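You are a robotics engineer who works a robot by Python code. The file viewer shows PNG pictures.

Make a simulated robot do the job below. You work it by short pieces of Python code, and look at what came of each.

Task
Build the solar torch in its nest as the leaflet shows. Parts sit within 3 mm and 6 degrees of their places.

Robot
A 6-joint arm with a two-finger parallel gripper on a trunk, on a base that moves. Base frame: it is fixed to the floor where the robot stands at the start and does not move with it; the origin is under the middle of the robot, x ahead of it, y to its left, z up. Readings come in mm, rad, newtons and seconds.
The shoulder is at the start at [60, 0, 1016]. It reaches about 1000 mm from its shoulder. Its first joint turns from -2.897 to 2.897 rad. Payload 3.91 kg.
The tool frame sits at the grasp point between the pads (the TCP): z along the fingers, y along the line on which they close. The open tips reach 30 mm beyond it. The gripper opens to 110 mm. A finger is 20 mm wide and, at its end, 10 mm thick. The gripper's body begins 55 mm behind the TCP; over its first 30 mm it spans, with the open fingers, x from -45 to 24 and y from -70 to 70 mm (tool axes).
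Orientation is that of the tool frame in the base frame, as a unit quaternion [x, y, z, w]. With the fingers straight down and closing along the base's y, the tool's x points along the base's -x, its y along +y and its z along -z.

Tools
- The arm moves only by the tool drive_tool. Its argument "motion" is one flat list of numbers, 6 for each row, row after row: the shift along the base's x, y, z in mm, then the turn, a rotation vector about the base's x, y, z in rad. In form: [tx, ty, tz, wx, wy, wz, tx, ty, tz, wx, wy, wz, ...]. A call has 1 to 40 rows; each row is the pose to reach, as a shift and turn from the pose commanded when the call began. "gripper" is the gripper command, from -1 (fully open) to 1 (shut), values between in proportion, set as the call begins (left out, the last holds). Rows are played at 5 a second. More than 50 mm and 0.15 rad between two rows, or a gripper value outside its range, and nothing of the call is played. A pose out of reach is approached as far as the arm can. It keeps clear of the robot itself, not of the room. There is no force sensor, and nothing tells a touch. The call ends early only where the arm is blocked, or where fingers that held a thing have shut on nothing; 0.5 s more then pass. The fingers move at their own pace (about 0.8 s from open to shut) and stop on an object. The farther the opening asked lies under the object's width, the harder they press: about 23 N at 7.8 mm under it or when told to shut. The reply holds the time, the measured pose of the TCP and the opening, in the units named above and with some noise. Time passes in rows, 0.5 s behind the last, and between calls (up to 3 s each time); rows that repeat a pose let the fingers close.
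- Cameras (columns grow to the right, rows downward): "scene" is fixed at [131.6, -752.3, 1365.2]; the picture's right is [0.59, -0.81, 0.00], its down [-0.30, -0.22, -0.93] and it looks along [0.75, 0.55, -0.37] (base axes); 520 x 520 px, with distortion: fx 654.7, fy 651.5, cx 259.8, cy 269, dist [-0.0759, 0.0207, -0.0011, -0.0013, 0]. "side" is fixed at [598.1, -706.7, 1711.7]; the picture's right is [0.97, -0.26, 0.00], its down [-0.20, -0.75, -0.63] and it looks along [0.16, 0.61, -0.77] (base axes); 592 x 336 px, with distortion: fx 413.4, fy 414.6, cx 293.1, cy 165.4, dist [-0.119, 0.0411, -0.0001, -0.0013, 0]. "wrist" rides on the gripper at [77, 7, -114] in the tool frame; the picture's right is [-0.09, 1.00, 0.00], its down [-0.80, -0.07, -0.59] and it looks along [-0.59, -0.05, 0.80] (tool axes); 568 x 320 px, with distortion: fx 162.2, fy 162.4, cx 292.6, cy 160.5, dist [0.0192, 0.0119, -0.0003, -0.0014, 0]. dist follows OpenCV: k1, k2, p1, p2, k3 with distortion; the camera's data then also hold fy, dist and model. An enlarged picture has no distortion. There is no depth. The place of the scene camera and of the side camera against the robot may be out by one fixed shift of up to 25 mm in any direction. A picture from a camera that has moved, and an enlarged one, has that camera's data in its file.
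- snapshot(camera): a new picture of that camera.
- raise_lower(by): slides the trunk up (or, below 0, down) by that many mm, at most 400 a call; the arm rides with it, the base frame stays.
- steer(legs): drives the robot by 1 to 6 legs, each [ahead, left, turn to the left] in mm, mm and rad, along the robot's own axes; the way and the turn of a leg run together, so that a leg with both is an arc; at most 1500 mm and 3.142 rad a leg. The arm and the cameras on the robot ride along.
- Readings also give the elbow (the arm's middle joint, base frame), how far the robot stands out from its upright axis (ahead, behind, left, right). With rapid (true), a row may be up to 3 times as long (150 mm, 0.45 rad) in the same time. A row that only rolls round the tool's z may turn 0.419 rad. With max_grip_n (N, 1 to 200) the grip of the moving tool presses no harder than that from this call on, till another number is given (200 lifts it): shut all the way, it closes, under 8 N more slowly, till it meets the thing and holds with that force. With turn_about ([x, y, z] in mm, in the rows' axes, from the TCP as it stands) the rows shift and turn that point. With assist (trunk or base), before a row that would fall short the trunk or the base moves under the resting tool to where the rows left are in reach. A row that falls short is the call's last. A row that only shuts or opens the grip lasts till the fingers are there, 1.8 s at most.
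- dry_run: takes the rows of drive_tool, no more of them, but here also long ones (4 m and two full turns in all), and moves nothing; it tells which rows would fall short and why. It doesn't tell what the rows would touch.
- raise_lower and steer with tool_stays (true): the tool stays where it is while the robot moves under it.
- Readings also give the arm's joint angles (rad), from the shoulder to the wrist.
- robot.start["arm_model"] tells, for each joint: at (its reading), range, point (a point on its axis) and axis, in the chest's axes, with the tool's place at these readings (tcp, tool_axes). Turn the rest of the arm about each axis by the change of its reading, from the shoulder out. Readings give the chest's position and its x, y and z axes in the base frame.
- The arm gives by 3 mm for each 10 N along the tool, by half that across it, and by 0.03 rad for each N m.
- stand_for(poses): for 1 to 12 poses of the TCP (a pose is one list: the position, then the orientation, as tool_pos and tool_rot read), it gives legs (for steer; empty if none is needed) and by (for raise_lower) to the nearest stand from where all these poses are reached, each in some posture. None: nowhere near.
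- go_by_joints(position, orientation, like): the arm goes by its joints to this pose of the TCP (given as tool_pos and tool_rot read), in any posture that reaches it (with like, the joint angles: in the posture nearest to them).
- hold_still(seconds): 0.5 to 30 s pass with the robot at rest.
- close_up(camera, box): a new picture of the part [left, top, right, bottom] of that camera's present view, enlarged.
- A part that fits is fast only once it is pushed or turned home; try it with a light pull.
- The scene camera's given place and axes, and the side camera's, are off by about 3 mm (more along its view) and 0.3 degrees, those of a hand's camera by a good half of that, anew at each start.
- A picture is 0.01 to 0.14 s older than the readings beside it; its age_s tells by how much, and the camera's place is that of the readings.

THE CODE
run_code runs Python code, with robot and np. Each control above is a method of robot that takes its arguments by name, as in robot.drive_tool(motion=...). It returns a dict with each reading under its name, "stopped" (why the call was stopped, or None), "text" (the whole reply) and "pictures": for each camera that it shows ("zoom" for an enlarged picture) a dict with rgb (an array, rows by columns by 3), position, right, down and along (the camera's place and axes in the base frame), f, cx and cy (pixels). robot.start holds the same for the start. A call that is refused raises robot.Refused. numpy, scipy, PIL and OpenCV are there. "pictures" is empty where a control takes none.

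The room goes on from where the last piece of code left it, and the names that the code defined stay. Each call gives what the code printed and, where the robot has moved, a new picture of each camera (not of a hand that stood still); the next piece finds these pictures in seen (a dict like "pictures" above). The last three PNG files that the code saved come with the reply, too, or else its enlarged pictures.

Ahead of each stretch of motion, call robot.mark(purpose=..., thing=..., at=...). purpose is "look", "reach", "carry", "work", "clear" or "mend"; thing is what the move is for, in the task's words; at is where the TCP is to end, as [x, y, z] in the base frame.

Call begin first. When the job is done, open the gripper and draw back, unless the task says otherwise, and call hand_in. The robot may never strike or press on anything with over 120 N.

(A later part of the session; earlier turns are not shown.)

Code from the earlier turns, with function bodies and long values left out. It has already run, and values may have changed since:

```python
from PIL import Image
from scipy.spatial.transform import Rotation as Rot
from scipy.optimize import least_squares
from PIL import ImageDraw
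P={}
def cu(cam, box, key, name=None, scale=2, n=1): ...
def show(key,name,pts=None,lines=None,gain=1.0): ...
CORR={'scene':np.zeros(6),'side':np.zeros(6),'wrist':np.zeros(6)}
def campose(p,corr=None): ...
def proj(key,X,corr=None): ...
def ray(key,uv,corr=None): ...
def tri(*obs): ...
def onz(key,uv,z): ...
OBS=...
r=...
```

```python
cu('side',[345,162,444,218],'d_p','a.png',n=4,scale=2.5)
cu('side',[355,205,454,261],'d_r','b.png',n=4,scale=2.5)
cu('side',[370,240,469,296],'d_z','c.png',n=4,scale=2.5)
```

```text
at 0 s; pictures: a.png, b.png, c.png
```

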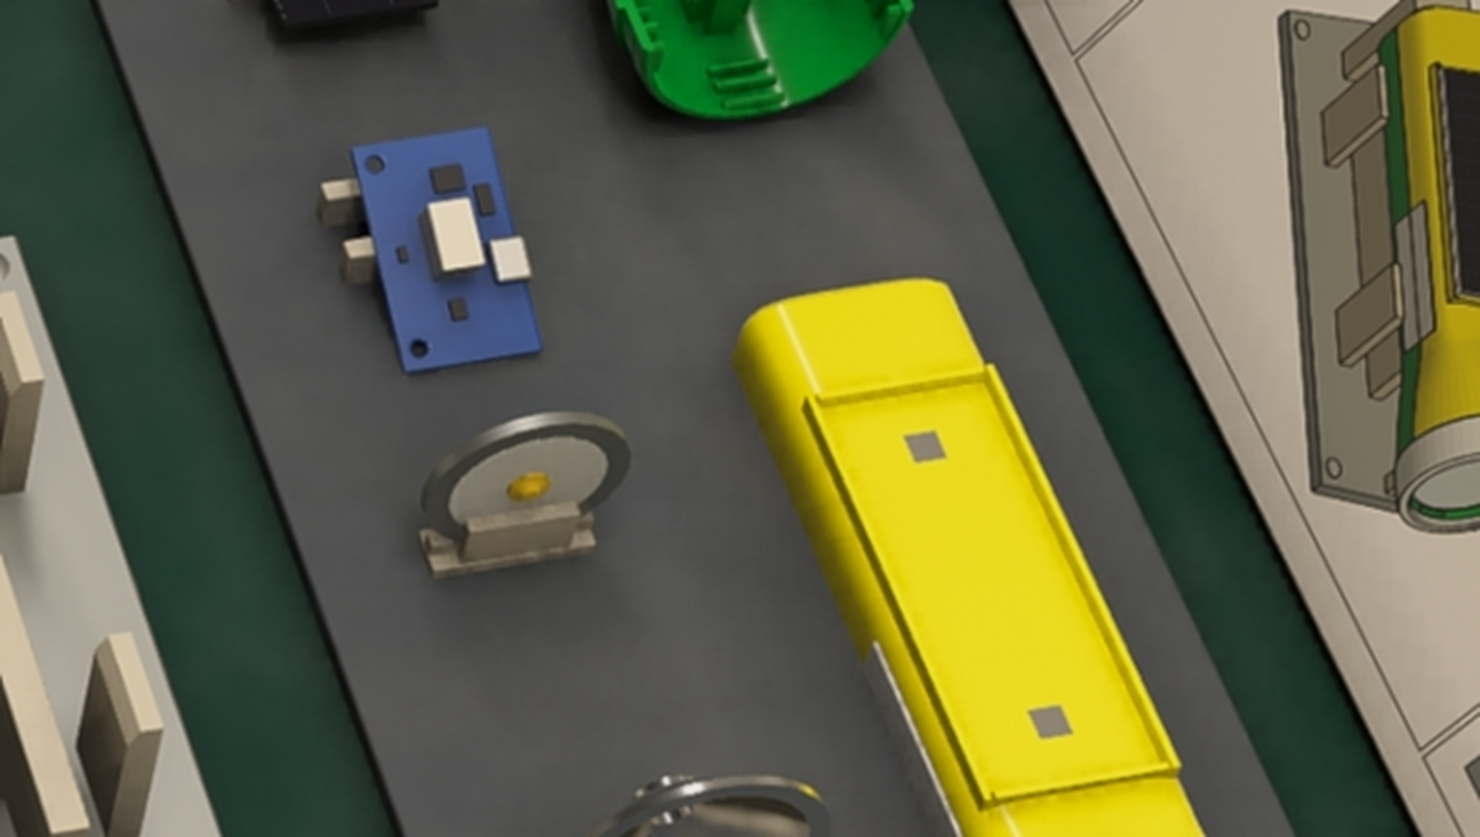

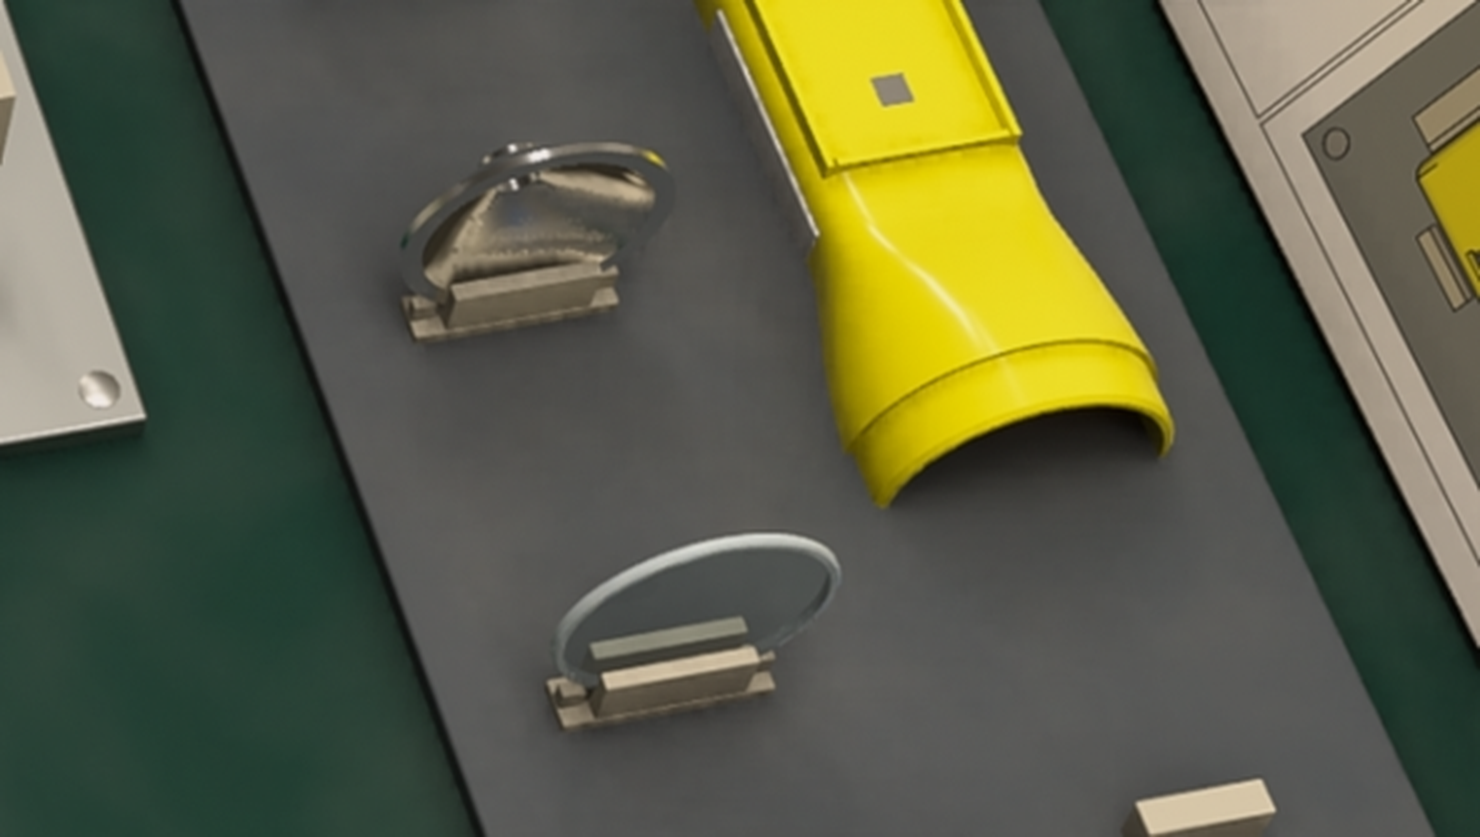

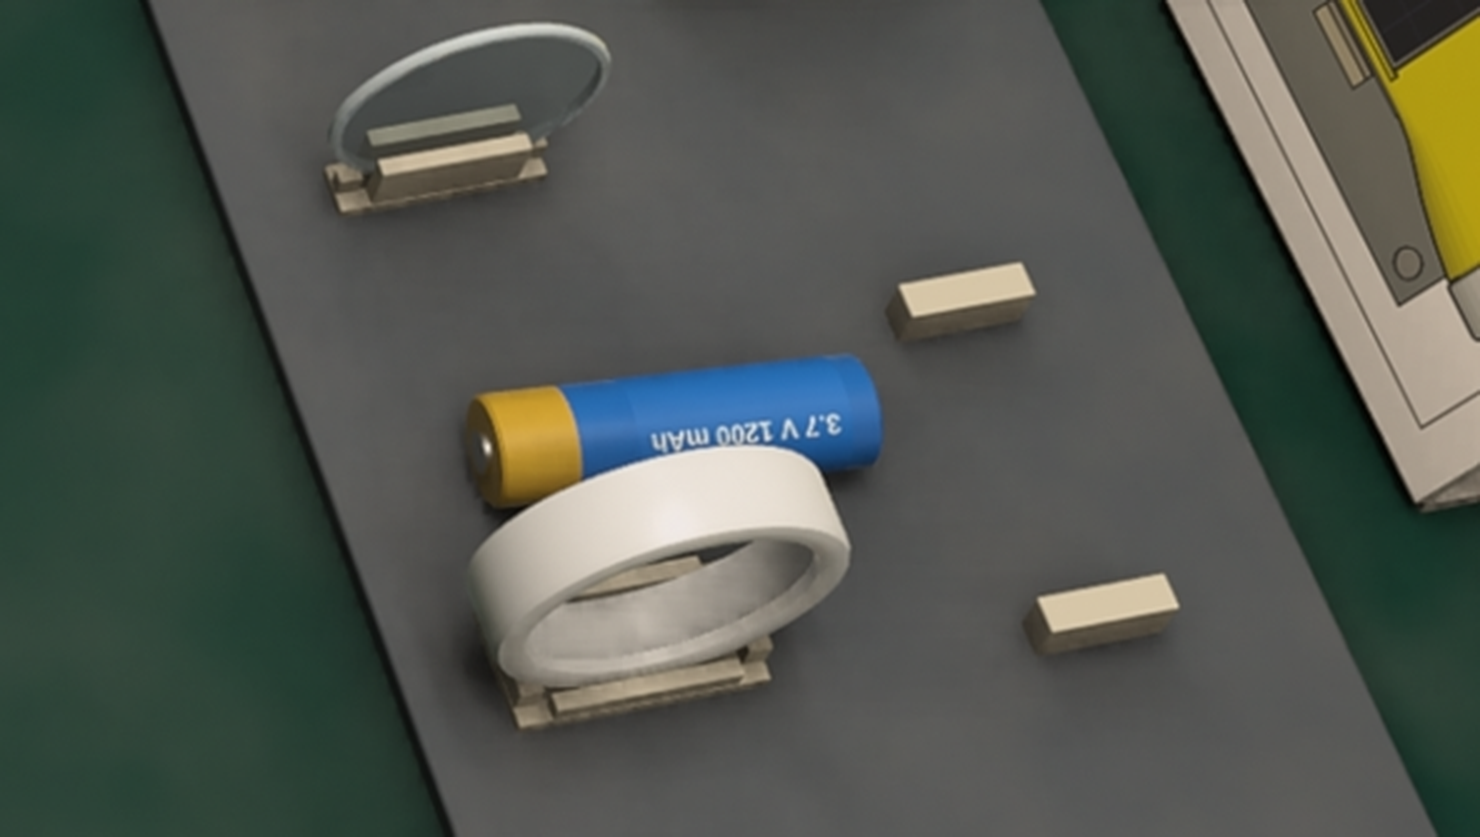

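```python
OBS={
'nestBL':[('s_nest',(81,524)),('d_nest',(123,154))],
'nestFL':[('s_nest',(701,810)),('d_nest',(249,590))],
'nestFR':[('s_r',(454,1237)),('d_r',(99,389))],
'trayFL':[('s_d',(648,560)),('d_c',(552,532))],
'trayFR':[('s_d',(944,264)),('d_c',(927,456))],
'dead1':[('s_d',(146,779)),('d_c',(190,482))],
'pad1':[('s_r',(709,240)),('d_p',(925,446))],
'pad2':[('s_r',(1189,408)),('d_p',(1050,721)),('d_r',(893,90))],
'pcbh1':[('s_g',(876,1175)),('d_p',(375,163))],
'pcbh2':[('s_g',(1122,1391)),('d_p',(419,347))],
'pcbc2':[('s_g',(992,1076)),('d_p',(487,127))],
'pcbc3':[('s_g',(1293,1335)),('d_p',(542,349))],
'con1':[('s_g',(1008,1160)),('d_p',(427,203))],
'con2':[('s_g',(1058,1136)),('d_p',(469,198))],
'con3':[('s_g',(1145,1212)),('d_p',(485,263))],
'con4':[('s_g',(1096,1238)),('d_p',(444,269))],
'pan1':[('s_g',(3,917)),('d_g',(237,407))],
'pan2':[('s_g',(202,821)),('d_g',(386,387))],
'pan3':[('s_g',(756,1030)),('d_g',(512,697))],
'post1':[('s_g',(794,593)),('d_g',(751,408))],
'post2':[('s_g',(1036,677)),('d_g',(813,545))],
'minus':[('s_g',(371,511)),('d_g',(608,220))],
'ls1':[('s_z',(246,750)),('d_r',(606,686)),('d_z',(382,174))],
'ls2':[('s_z',(405,633)),('d_r',(760,659)),('d_z',(533,147))],
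'gp1':[('s_g',(115,541)),('d_g',(459,184))],
'gp2':[('s_g',(243,589)),('d_g',(490,255))],
'gp3':[('s_g',(600,715)),('d_g',(576,453))],
'gp4':[('s_g',(738,766)),('d_g',(610,532))],
'stop1':[('s_nest',(167,302)),('d_nest',(199,76))],
'stop2':[('s_nest',(263,254)),('d_nest',(284,65))],
'rail1':[('s_nest',(656,602)),('d_nest',(301,453))],
'rail2':[('s_nest',(739,548)),('d_nest',(383,441))],
'blk1':[('s_nest',(811,704)),('d_nest',(345,569))],
'blk2':[('s_nest',(863,668)),('d_nest',(395,561))],
}
SAMEZ=[['nestBL','nestFL','nestFR'],['trayFL','trayFR','dead1'],['gp1','gp2','gp3','gp4'],['stop1','stop2'],['rail1','rail2'],['ls1','ls2']]
def ba0():
    names=list(OBS); X0=np.array([tri(*OBS[k])[0] for k in names])
    def res(x):
        c={'scene':x[:6],'side':x[6:12],'wrist':np.zeros(6)}; X=dict(zip(names,x[12:].reshape(-1,3))); r=[]
        for k in names:
            for key,uv in OBS[k]: r+=list((proj(key,X[k],c)-uv)/1.0)
        for g in SAMEZ:
            z=np.array([X[k][2] for k in g]); r+=list((z-z.mean())/0.05)
        r+=list(x[:3]/3)+list(x[6:9]/3)+list(x[3:6]/0.005)+list(x[9:12]/0.005)
        return np.array(r)
    s=least_squares(res,np.r_[np.zeros(12),X0.ravel()],x_scale='jac')
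    CORR['scene']=s.x[:6]; CORR['side']=s.x[6:12]; print(np.round(s.x[:12],4).tolist(), np.sqrt(np.mean(s.fun**2)))
ba0()
for k,o in OBS.items(): print(k,*tri(*o))
def Rtool(yaw):  # yaw 0: tool x along -x
    return Rot.from_euler('z',yaw)*Rot.from_quat([0,1,0,0])
q=Rtool(np.radians(86)).as_quat().tolist(); q0=Rtool(np.radians(-4)).as_quat().tolist()
print(robot.stand_for(poses=[[1085,40,835]+q,[1085,40,960]+q,[870,-130,850]+q,[990,-380,825]+q0,[990,-400,950]+q,[1000,90,830]+q]))
```

```text
[0.2074, -0.0631, -0.2662, 0.0, -0.0019, 0.0087, -0.2075, 0.0634, 0.2662, -0.0011, -0.0007, -0.0012] 0.4276201171726542
nestBL [842.58 -65.56 793.37] [0.04, 0.04]
nestFL [ 831.02 -234.28  793.82] [0.01, 0.01]
nestFR [ 902.25 -238.56  793.11] [0.02, 0.02]
trayFL [ 931.95 -474.75  793.42] [0.09, 0.09]
trayFR [1073.8  -484.01  792.71] [0.09, 0.09]
dead1 [ 815.37 -425.39  791.89] [0.03, 0.03]
pad1 [1060.97 -164.12  808.61] [0.03, 0.03]
pad2 [1056.85 -225.22  808.9 ] [0.03, 0.12, 0.09]
pcbh1 [987.27 -76.97 809.27] [0.18, 0.18]
pcbh2 [ 985.06 -110.53  795.1 ] [0.07, 0.07]
pcbc2 [1010.7   -74.73  810.44] [0.09, 0.09]
pcbc3 [1008.28 -115.56  793.1 ] [0.03, 0.03]
con1 [991.4  -91.31 813.47] [0.1, 0.1]
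con2 [999.8  -91.63 812.81] [0.03, 0.03]
con3 [ 999.13 -103.37  807.69] [0.04, 0.04]
con4 [ 990.97 -103.03  808.03] [0.02, 0.02]
pan1 [991.36  48.52 802.56] [0.06, 0.06]
pan2 [1022.64   46.15  802.71] [0.2, 0.2]
pan3 [1016.49  -37.97  803.09] [0.02, 0.02]
post1 [1084.46    9.6   817.64] [0.03, 0.03]
post2 [1081.54  -27.4   817.86] [0.13, 0.13]
minus [1078.     67.46  815.6 ] [0.02, 0.02]
ls1 [ 959.61 -320.5   806.67] [0.01, 0.11, 0.11]
ls2 [ 986.8  -322.43  806.66] [0.02, 0.05, 0.03]
gp1 [1051.14   83.43  817.45] [0.02, 0.02]
gp2 [1049.95   63.01  817.09] [0.04, 0.04]
gp3 [1045.92    7.13  817.57] [0.1, 0.1]
gp4 [1044.46  -13.85  817.41] [0.03, 0.03]
stop1 [863.73 -73.37 838.76] [0.04, 0.04]
stop2 [892.01 -75.62 838.47] [0.2, 0.2]
rail1 [ 855.56 -205.49  817.25] [0.23, 0.23]
rail2 [ 881.17 -207.42  817.39] [0.23, 0.23]
blk1 [ 858.47 -240.64  805.35] [0.12, 0.12]
blk2 [ 873.81 -242.25  806.15] [0.17, 0.17]
{'stopped': None, 'text': 'legs: [[450.0, -75.0, 0.0]]\nby: 0.0', 'legs': [[450.0, -75.0, 0.0]], 'by': 0.0, 'pictures': {}}
at 0 s; pictures: scene, wrist, side
```

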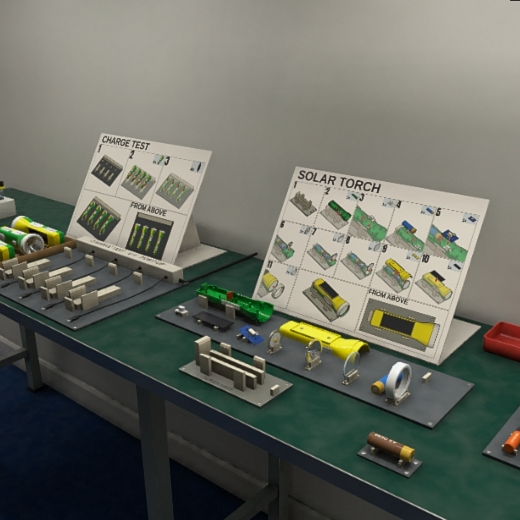

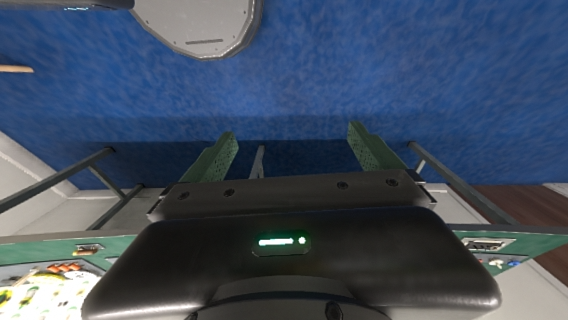

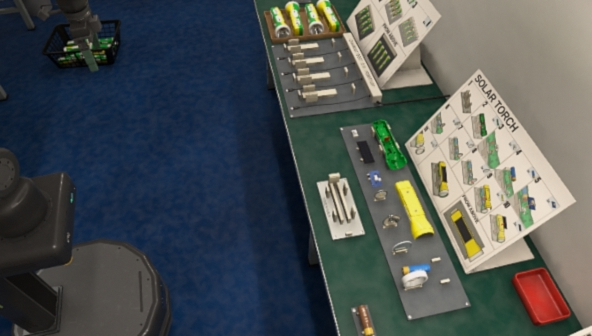

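```python
print(onz('s_nest',(0,693),787),onz('s_nest',(700,1037),787),onz('s_d',(240,1039),787))
cu('scene',[250,150,500,400],'s_leaf'); cu('side',[380,60,592,290],'d_leaf','a.png')
cu('side',[100,100,450,336],'d_floor'); show('d_floor','b.png',gain=1.8)
```

```text
[791.95 -89.42 787.  ] [ 780.61 -270.88  787.  ] [ 767.1  -469.17  787.  ]
at 0 s; pictures: a.png, b.png
```

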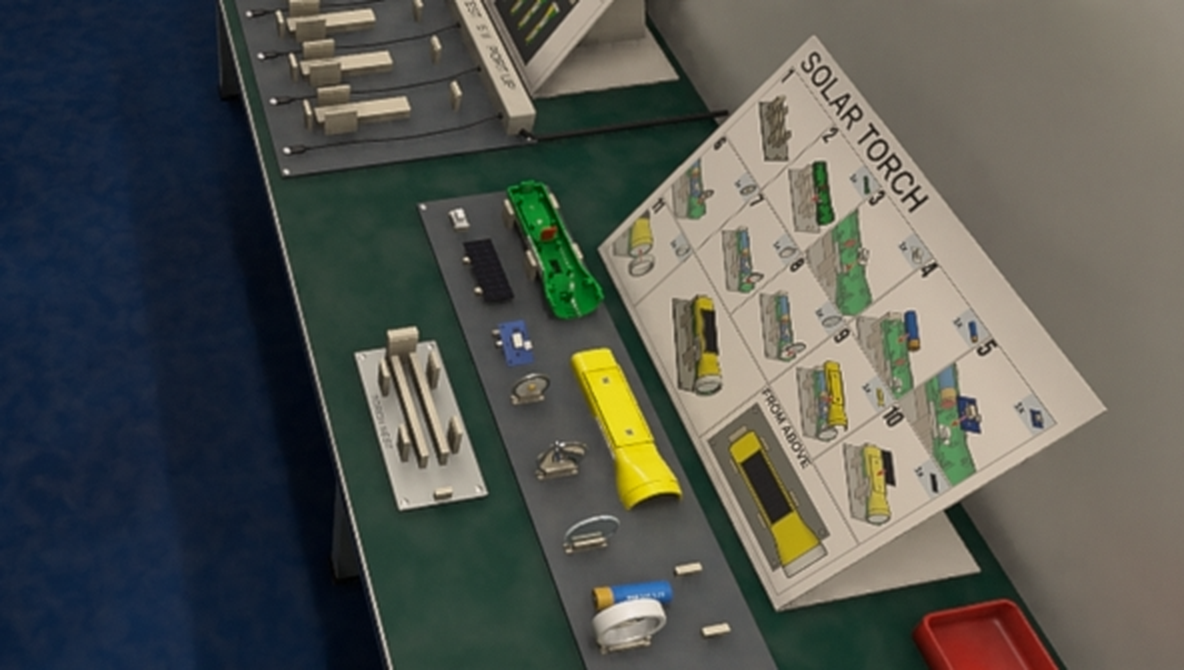

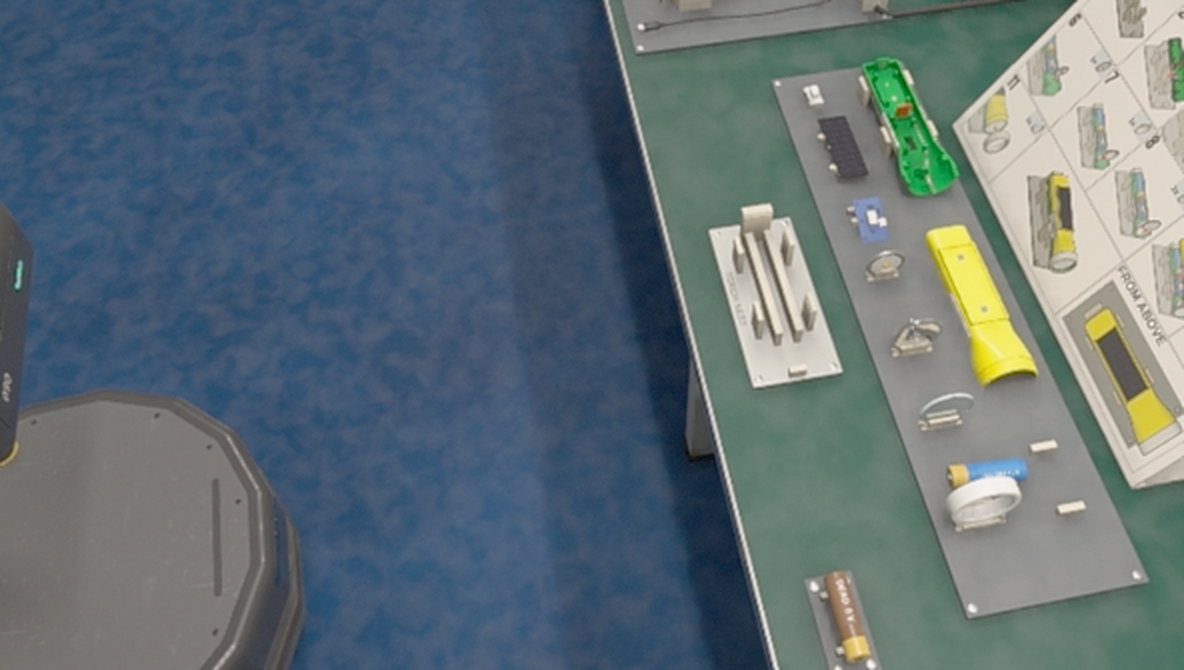

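```python
print(tri(('s_leaf',(190,72)),('d_leaf',(812,35))),tri(('s_leaf',(991,208)),('d_leaf',(1107,409))),tri(('s_leaf',(777,888)),('d_leaf',(778,607))))
robot.mark(purpose='reach',thing='green lower shell',at=[1076,35,840])
r=robot.steer(legs=[[420,-120,0]]); print(r['text'])
```

```text
(array([1288.58,    2.08, 1054.84]), [0.68, 0.68]) (array([1264.31, -423.56, 1053.58]), [0.15, 0.15]) (array([1112.44, -413.58,  789.74]), [0.97, 0.97])
clock: 2.7
tool_pos: [717.9, 263.3, 1033.2]
tool_rot: [0.001, 1.0, -0.001, 0.0]
opening: 110.1
joint angles: [-1.152, 0.426, 0.0, 1.548, 0.0, 1.168, 1.15]
elbow: [530.3, 5.0, 1426.7]
trunk travel left (down, up): [-431.0, 109.0]
robot x, y, heading: [417.1, -115.3, -0.006]
stands out: [347.0, 280.0, 459.0, 280.0]
chest position: [416.8, -113.6, 1016.6]
chest axes: [[1.0, -0.0015, 0.0002], [0.0015, 1.0, -0.0013], [-0.0002, 0.0013, 1.0]]
at 3 s; pictures: scene, wrist, side
```

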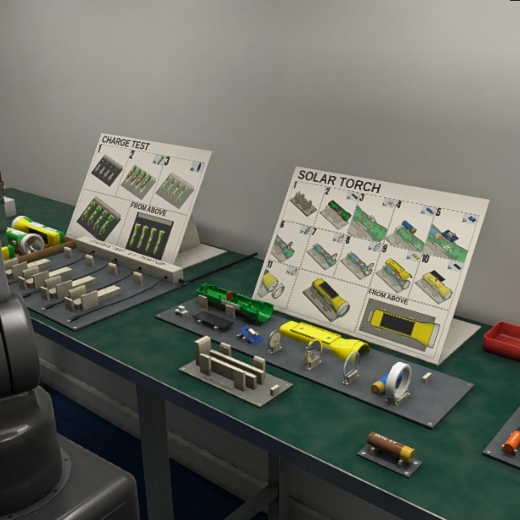

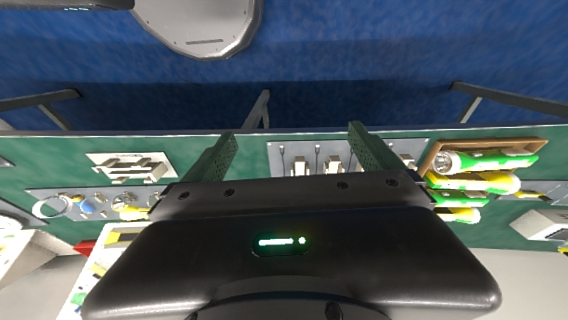

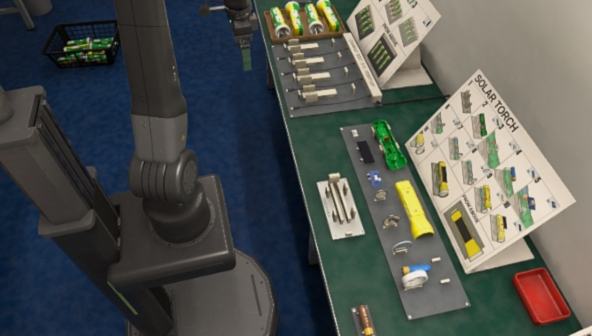

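```python
LAST=r
cu('wrist',[80,140,180,196],'w1_nest','a.png',n=3,scale=2.5)
cu('wrist',[20,170,160,249],'w1_tray','b.png',n=3,scale=2.5)
cu('side',[195,20,294,76],'d1_f','c.png',n=3,scale=2.5)
print({k:v for k,v in P['w1_nest'].items() if k!='rgb'})
def camintool(key,r):
    p=P[key]; Rt=Rot.from_quat(r['tool_rot']).as_matrix()
    return Rt.T@(p['position']-np.array(r['tool_pos'])), (Rt.T@np.array([p['right'],p['down'],p['along']]).T).T.round(4).tolist()
print(camintool('w1_nest',r), camintool('w0',robot.start), r['tool_rot'])
```

```text
{'position': array([ 639.8,  270.2, 1148.2]), 'right': array([ 0.09,  1.  , -0.  ]), 'down': array([ 0.8 , -0.07,  0.6 ]), 'along': array([ 0.59, -0.06, -0.8 ]), 'f': 939.8, 'cx': 1184.6, 'cy': 116.5, 'age_s': 0.046, 'cam': 'wrist', 'scale': 2.5}
(array([  78.11,    6.51, -115.01]), [[-0.0883, 0.9961, 0.0001], [-0.8001, -0.0708, -0.5958], [-0.5934, -0.0526, 0.8032]]) (array([  76.9 ,    5.77, -113.91]), [[-0.0887, 0.996, -0.0016], [-0.8016, -0.0723, -0.5937], [-0.5914, -0.0514, 0.8047]]) [0.001, 1.0, -0.001, 0.0]
at 3 s; pictures: a.png, b.png, c.png
```

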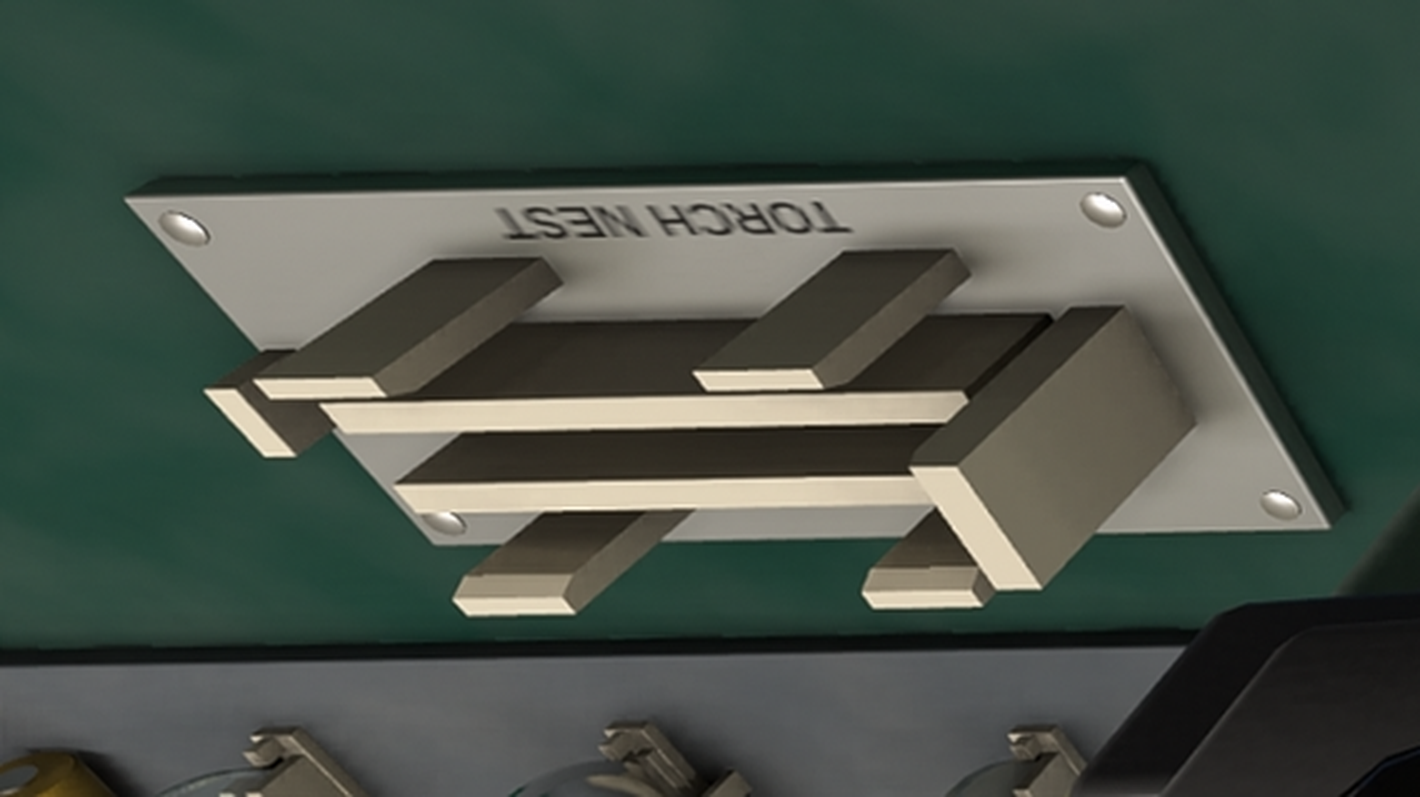

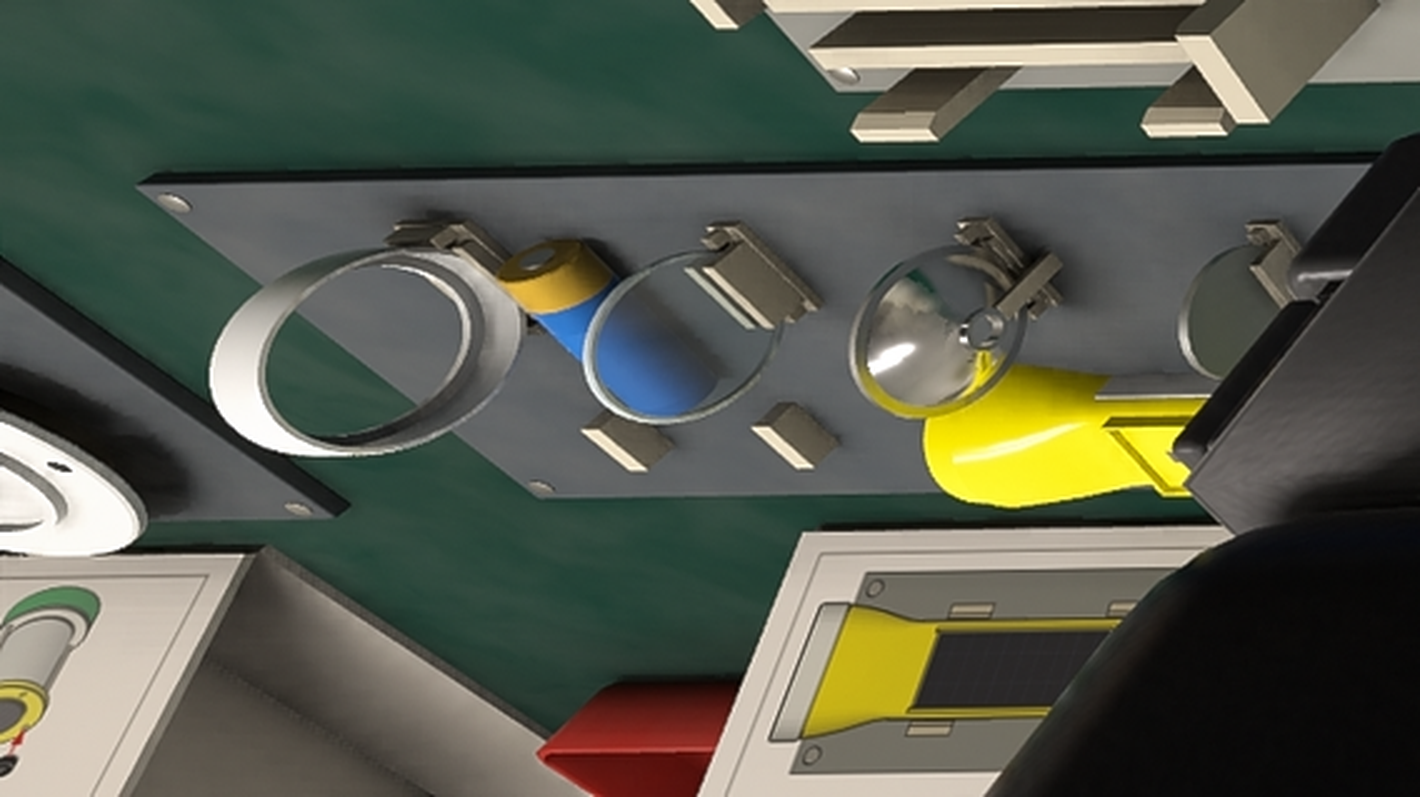

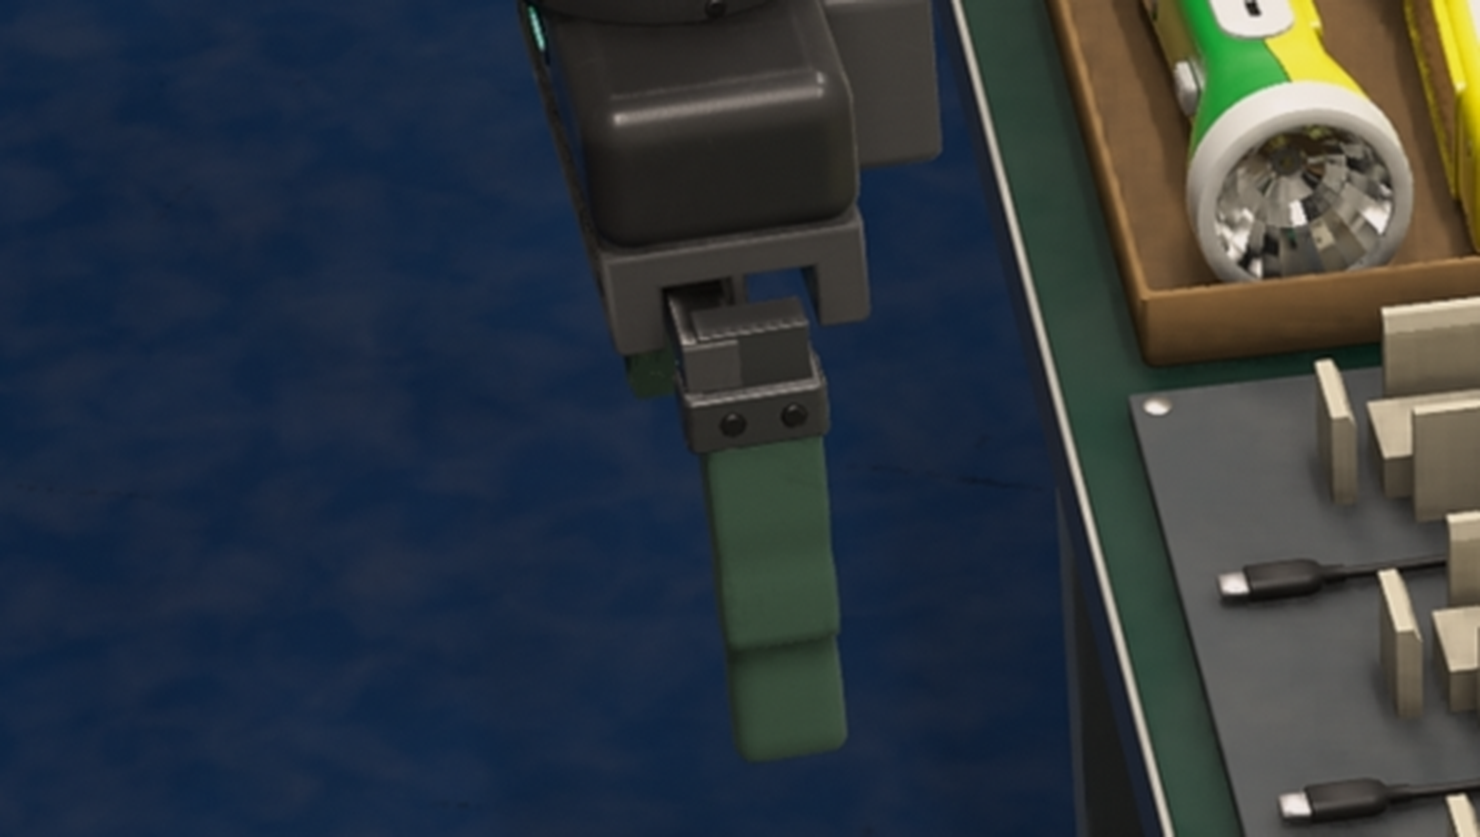

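```python
def add(key,**kw):
    for k,uv in kw.items(): OBS.setdefault(k,[]).append((key,uv))
add('w1_nest',nestBL=(1103,210),nestFL=(184,228),nestBR=(1281,505),stop1=(957,466),stop2=(1042,589),rail1=(320,405),rail2=(419,514),blk1=(204,390),blk2=(265,457),
    np1=(812,369),np2=(693,372),np3=(370,377),np4=(253,380),np5=(983,607),np6=(873,608),np7=(577,613),np8=(467,615),pcBL=(1125,178),pcFL=(124,198),pcBR=(1331,526))
add('d_nest',nestBR=(327,122),np1=(173,164),np2=(188,214),np3=(232,358),np4=(249,414),np5=(342,138),np6=(358,188),np7=(407,331),np8=(425,385),pcBL=(100,143),pcFL=(233,613),pcBR=(340,106),pcFR=(500,568))
add('s_nest',np1=(208,408),np2=(281,439),np3=(486,531),np4=(565,562),np5=(395,308),np6=(467,337),np7=(671,420),np8=(747,449),pcBL=(36,530),pcFL=(706,842),pcFR=(977,657))
add('w1_tray',trayFL=(174,202),trayFR=(541,486))
for k in ['nestBL','nestFL','stop1','np8']:
    X,_=tri(*[o for o in OBS[k] if o[0][0]!='w']); o,d=ray(*[o for o in OBS[k] if o[0][0]=='w'][0]); print(k,X,o+d*((X-o)@d)-X, d)
# finger tip in side view
o,d=ray('d1_f',(795,755)); T=np.array([717.5,263.3-64,1004]); print(T-(o+d*((T-o)@d)),d)
o,d=ray('d0',(573,591)); T=np.array([300.6,379.2-64,1004.5]); print(T-(o+d*((T-o)@d)),d)
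```

```text
nestBL [842.58 -65.56 793.37] [  1.88 -12.73  14.15] [ 0.39 -0.66 -0.64]
nestFL [ 831.02 -234.28  793.82] [ 2.4  -8.43 14.07] [ 0.3  -0.79 -0.53]
stop1 [863.73 -73.37 838.76] [  0.46 -11.52  14.21] [ 0.44 -0.69 -0.58]
np8 [ 896.57 -198.48  829.59] [ 1.08 -8.01 13.41] [ 0.41 -0.77 -0.49]
[ 8.27 -2.87 -2.4 ] [ 0.1   0.79 -0.61]
[ 6.37 -0.48 -3.44] [-0.24  0.8  -0.55]
at 3 s; pictures: none, as the robot has not moved
```

```python
from scipy.spatial.transform import Slerp
from scipy.interpolate import PchipInterpolator
CORR['scene'][:3]+=[6,-18,9]; CORR['side'][:3]+=[6,-18,9]
CMD={'p':np.array([717.3,263.3,1033.8]),'R':Rtool(0)}
LOG=[]
def gval(w): return float(np.clip(1-2*w/110.,-1,1))
def mkrows(wps,step=40,rstep=0.13,hold=0,ease=True):
    ps=[CMD['p']]+[np.array(w[0],float) for w in wps]; Rs=[CMD['R']]
    for w in wps: Rs.append(w[1] if w[1] is not None else Rs[-1])
    t=[0]
    for i in range(len(wps)):
        st=wps[i][2] if len(wps[i])>2 else step
        t.append(t[-1]+max(np.linalg.norm(ps[i+1]-ps[i])/st,(Rs[i+1]*Rs[i].inv()).magnitude()/rstep,0.3))
    t=np.array(t); ps=np.array(ps); rv=np.array([(R*Rs[0].inv()).as_rotvec() for R in Rs])
    Y=np.c_[ps-ps[0],rv]
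    f=PchipInterpolator(t,Y) if len(t)>2 else (lambda s: Y[0]+np.outer(s/t[-1],Y[1]-Y[0]))
    n=int(np.ceil(t[-1]))
    while True:
        u=np.arange(1,n+1)/n
        if ease and n>=4: u=0.6*u+0.4*(3*u*u-2*u**3)
        rows=f(u*t[-1]); dd=np.diff(np.vstack([np.zeros(6),rows]),axis=0)
        if np.linalg.norm(dd[:,:3],axis=1).max()<49 and np.linalg.norm(dd[:,3:],axis=1).max()<0.145: break
        n+=1
    rows=np.vstack([rows]+[rows[-1:]]*hold)
    return rows,ps[-1],Rs[-1]
def go(wps,w=None,step=40,hold=0,dry=False,**kw):
    global LAST
    rows,p,R=mkrows(wps,step,hold=hold)
    if dry:
        print(len(rows),robot.dry_run(motion=rows.ravel().tolist())['text']); return
    if w is not None: kw['gripper']=gval(w)
    r=robot.drive_tool(motion=rows.ravel().tolist(),**kw)
    CMD['p']=p.copy(); CMD['R']=R; LAST=r
    LOG.append((p.copy(),R,r))
    print('stopped',r['stopped'],'cmd',p,'pos',r['tool_pos'],'dR',(Rot.from_quat(r['tool_rot'])*R.inv()).as_rotvec().round(4).tolist(),'open',r['opening'],'t',r['clock'])
    if r['stopped']: print(r['text'])
    return r
def grip(w,hold=0,**kw): return go([(CMD['p'],None)],w=w,hold=hold,**kw)
YAW=np.radians(-3.9); RB=Rtool(np.pi/2+YAW); R0=Rtool(YAW)
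go([([1081,19,940],RB)],dry=True)
robot.mark(purpose='reach',thing='green lower shell',at=[1081,19,845])
r=go([([1081,19,940],RB)],w=62); print(r['text']); print(r['pictures'].keys())
```

```text
13 every row is in reach
stopped None cmd [1081.   19.  940.] pos [1080.9, 19.0, 943.1] dR [0.0014, -0.0015, -0.0026] open 61.7 t 6.3
clock: 6.3
tool_pos: [1080.9, 19.0, 943.1]
tool_rot: [-0.682, 0.732, 0.0, 0.001]
opening: 61.7
joint angles: [-0.326, 0.876, 0.0, 1.075, 0.002, 1.187, -1.175]
elbow: [759.1, -20.9, 1328.3]
joints allow a turn about the tool's z of: [4.189, -1.745]
trunk travel left (down, up): [-431.0, 109.0]
robot x, y, heading: [417.1, -115.3, -0.006]
stands out: [722.0, 280.0, 280.0, 280.0]
chest position: [417.8, -115.7, 1016.4]
chest axes: [[1.0, -0.0016, -0.0016], [0.0016, 1.0, -0.0006], [0.0016, 0.0006, 1.0]]
dict_keys([])
at 6 s; pictures: scene, wrist, side
```

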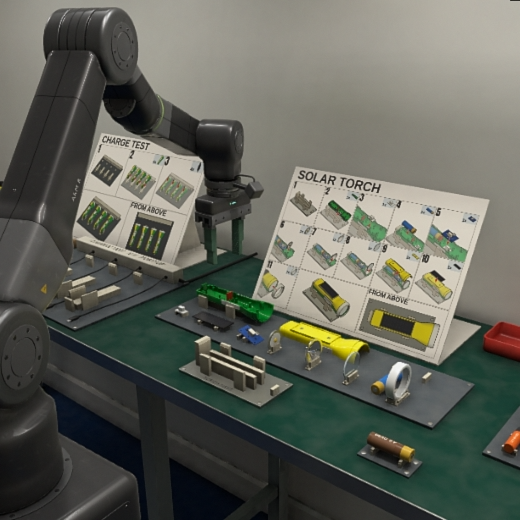

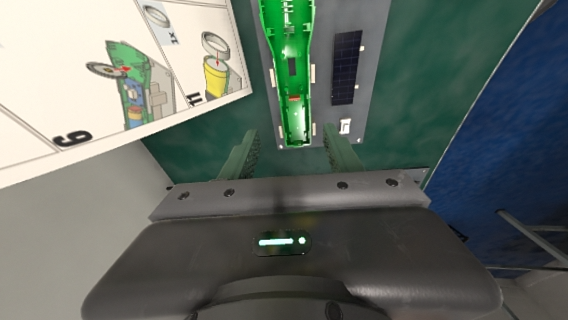

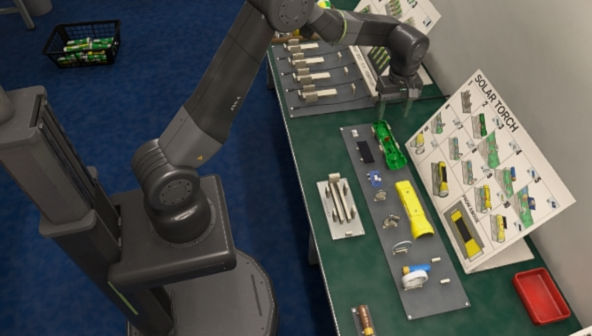

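```python
cu('wrist',[255,85,385,158],'w2_a','a.png',n=3,scale=2.5)
cu('wrist',[245,25,385,104],'w2_b','b.png',n=3,scale=2.5)
cu('wrist',[235,0,335,56],'w2_c','c.png',n=3,scale=2.5)
print(camintool('w2_a',LAST),P['w2_a']['position'],P['w2_c']['position'],seen['wrist']['position'])
```

```text
(array([  77.45,    5.88, -114.02]), [[-0.0914, 0.9958, -0.0006], [-0.8007, -0.0738, -0.5945], [-0.5921, -0.0538, 0.8041]]) [1069.4  -58.  1057. ] [1069.4  -58.  1057. ] [1069.4  -58.  1057. ]
at 6 s; pictures: a.png, b.png, c.png
```

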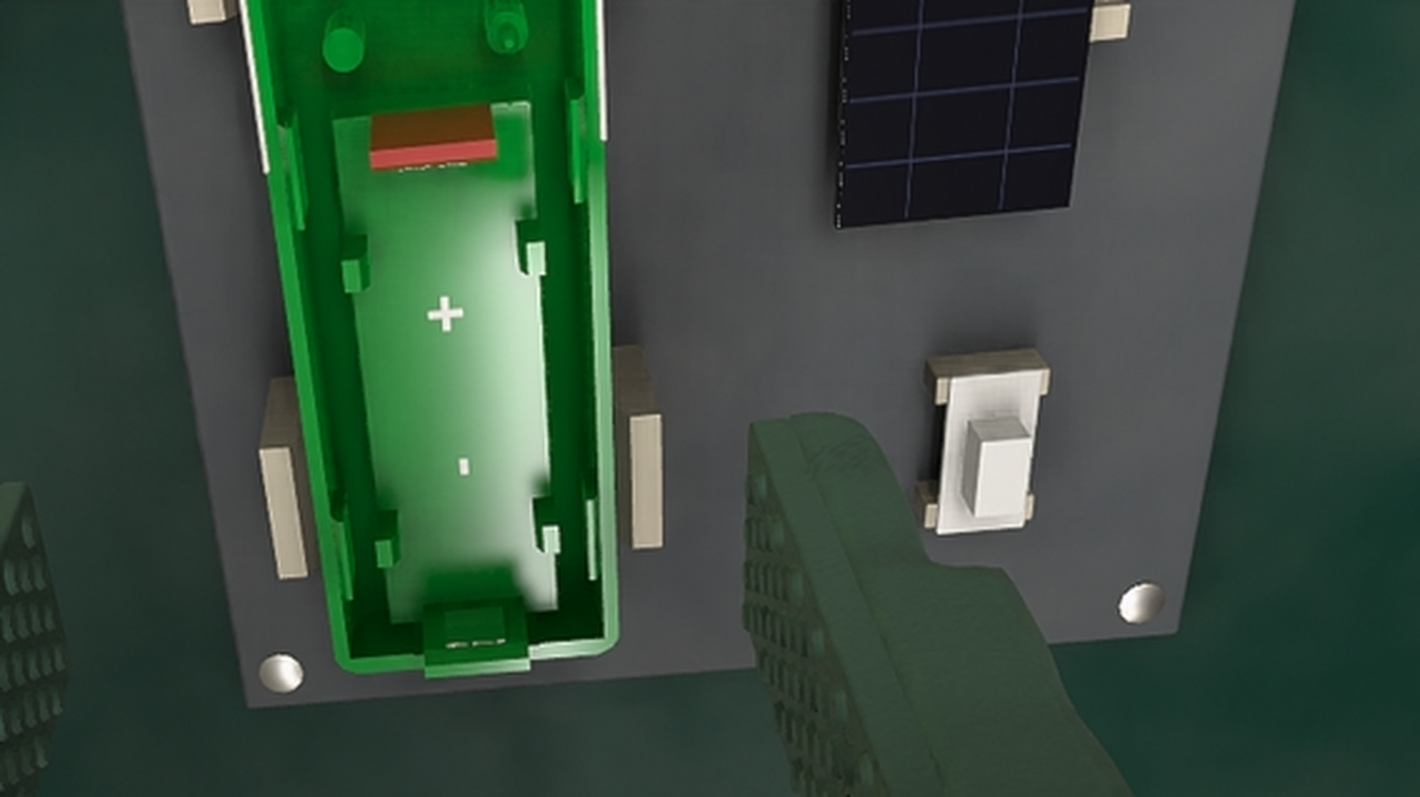

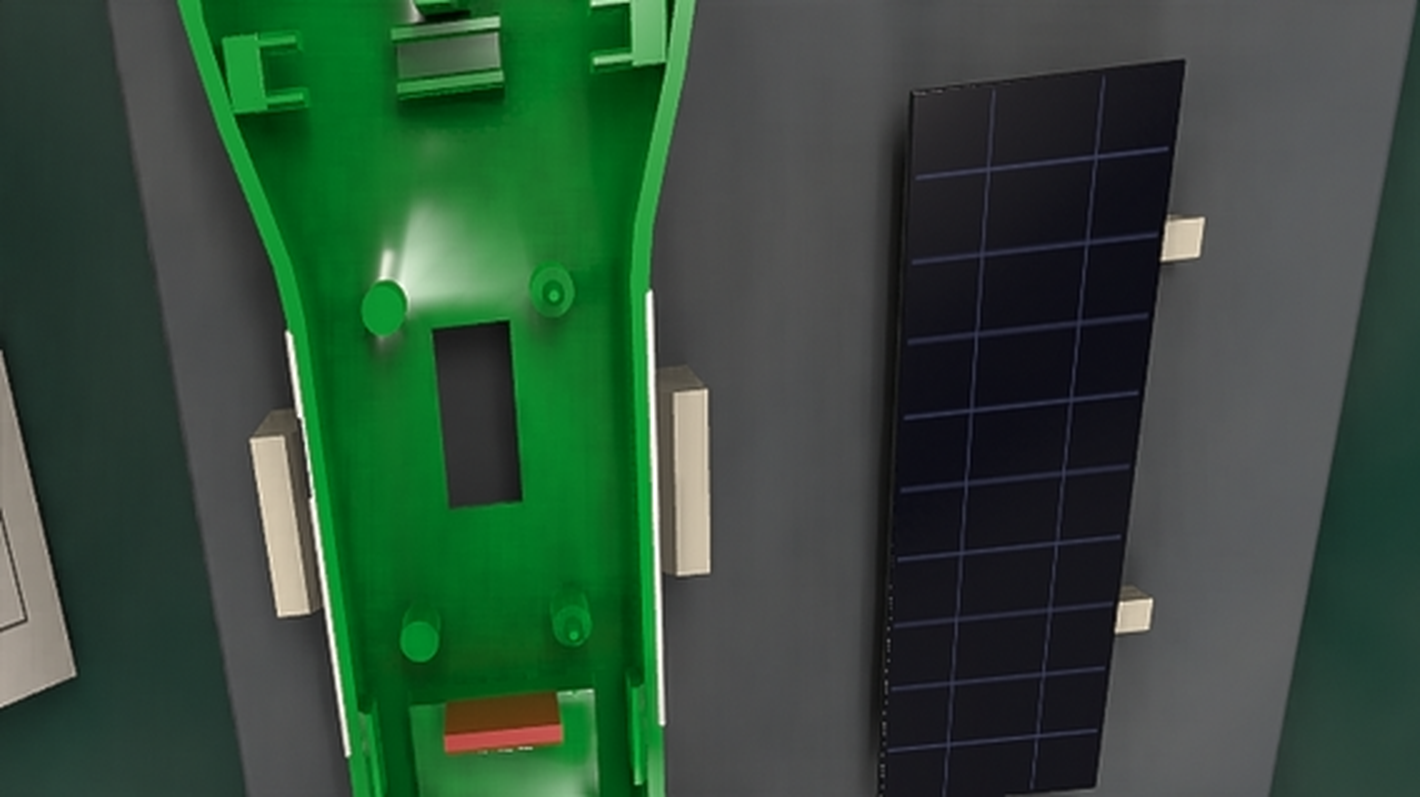

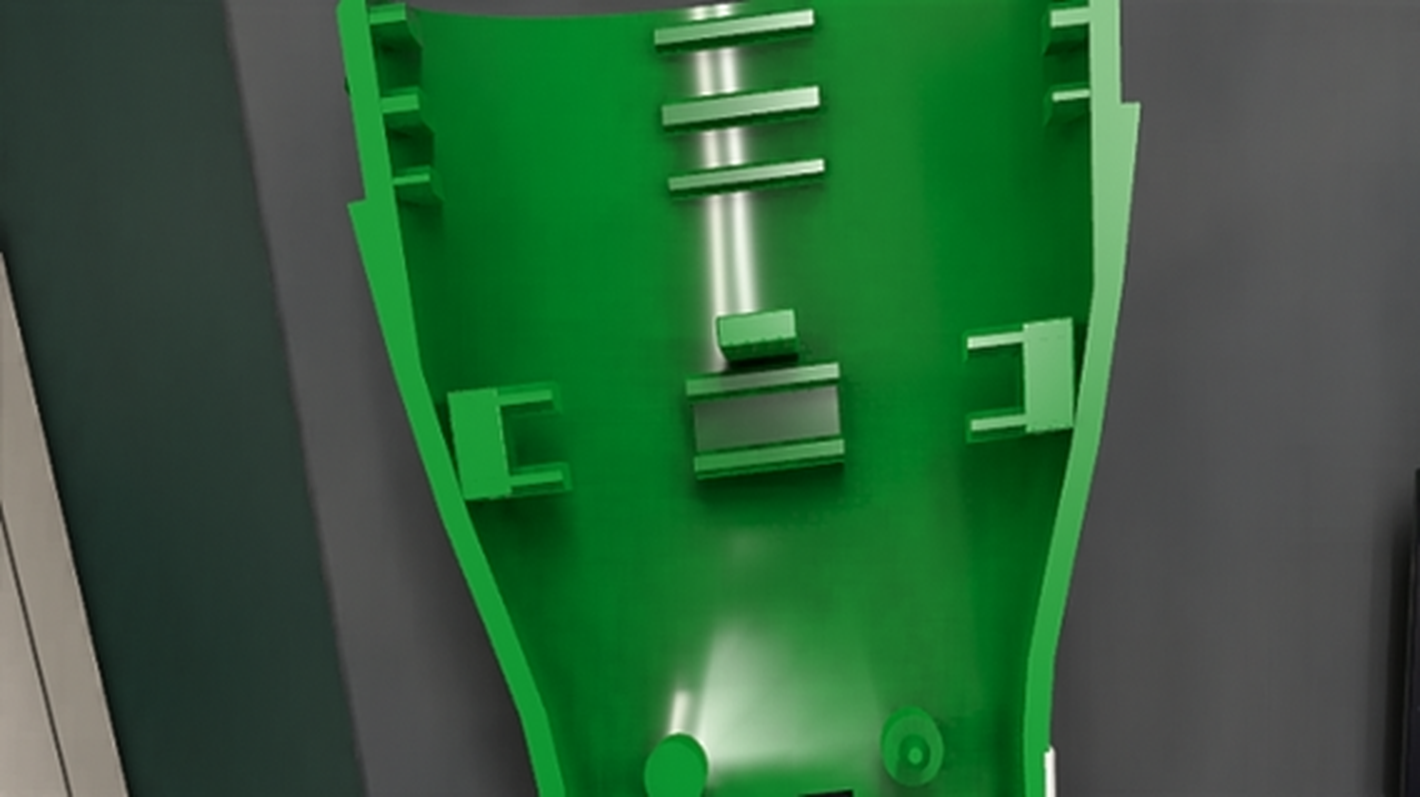

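```python
cu('scene',[182,185,269,272],'s2_f',n=4,scale=2.5); show('s2_f','a.png',gain=1.7)
cu('side',[350,72,449,128],'d2_f',n=4,scale=2.5); show('d2_f','b.png',gain=1.7)
cu('wrist',[215,115,365,199],'w2_f',n=4,scale=2.5); show('w2_f','c.png',gain=1.4)
```

```text
at 6 s; pictures: a.png, b.png, c.png
```

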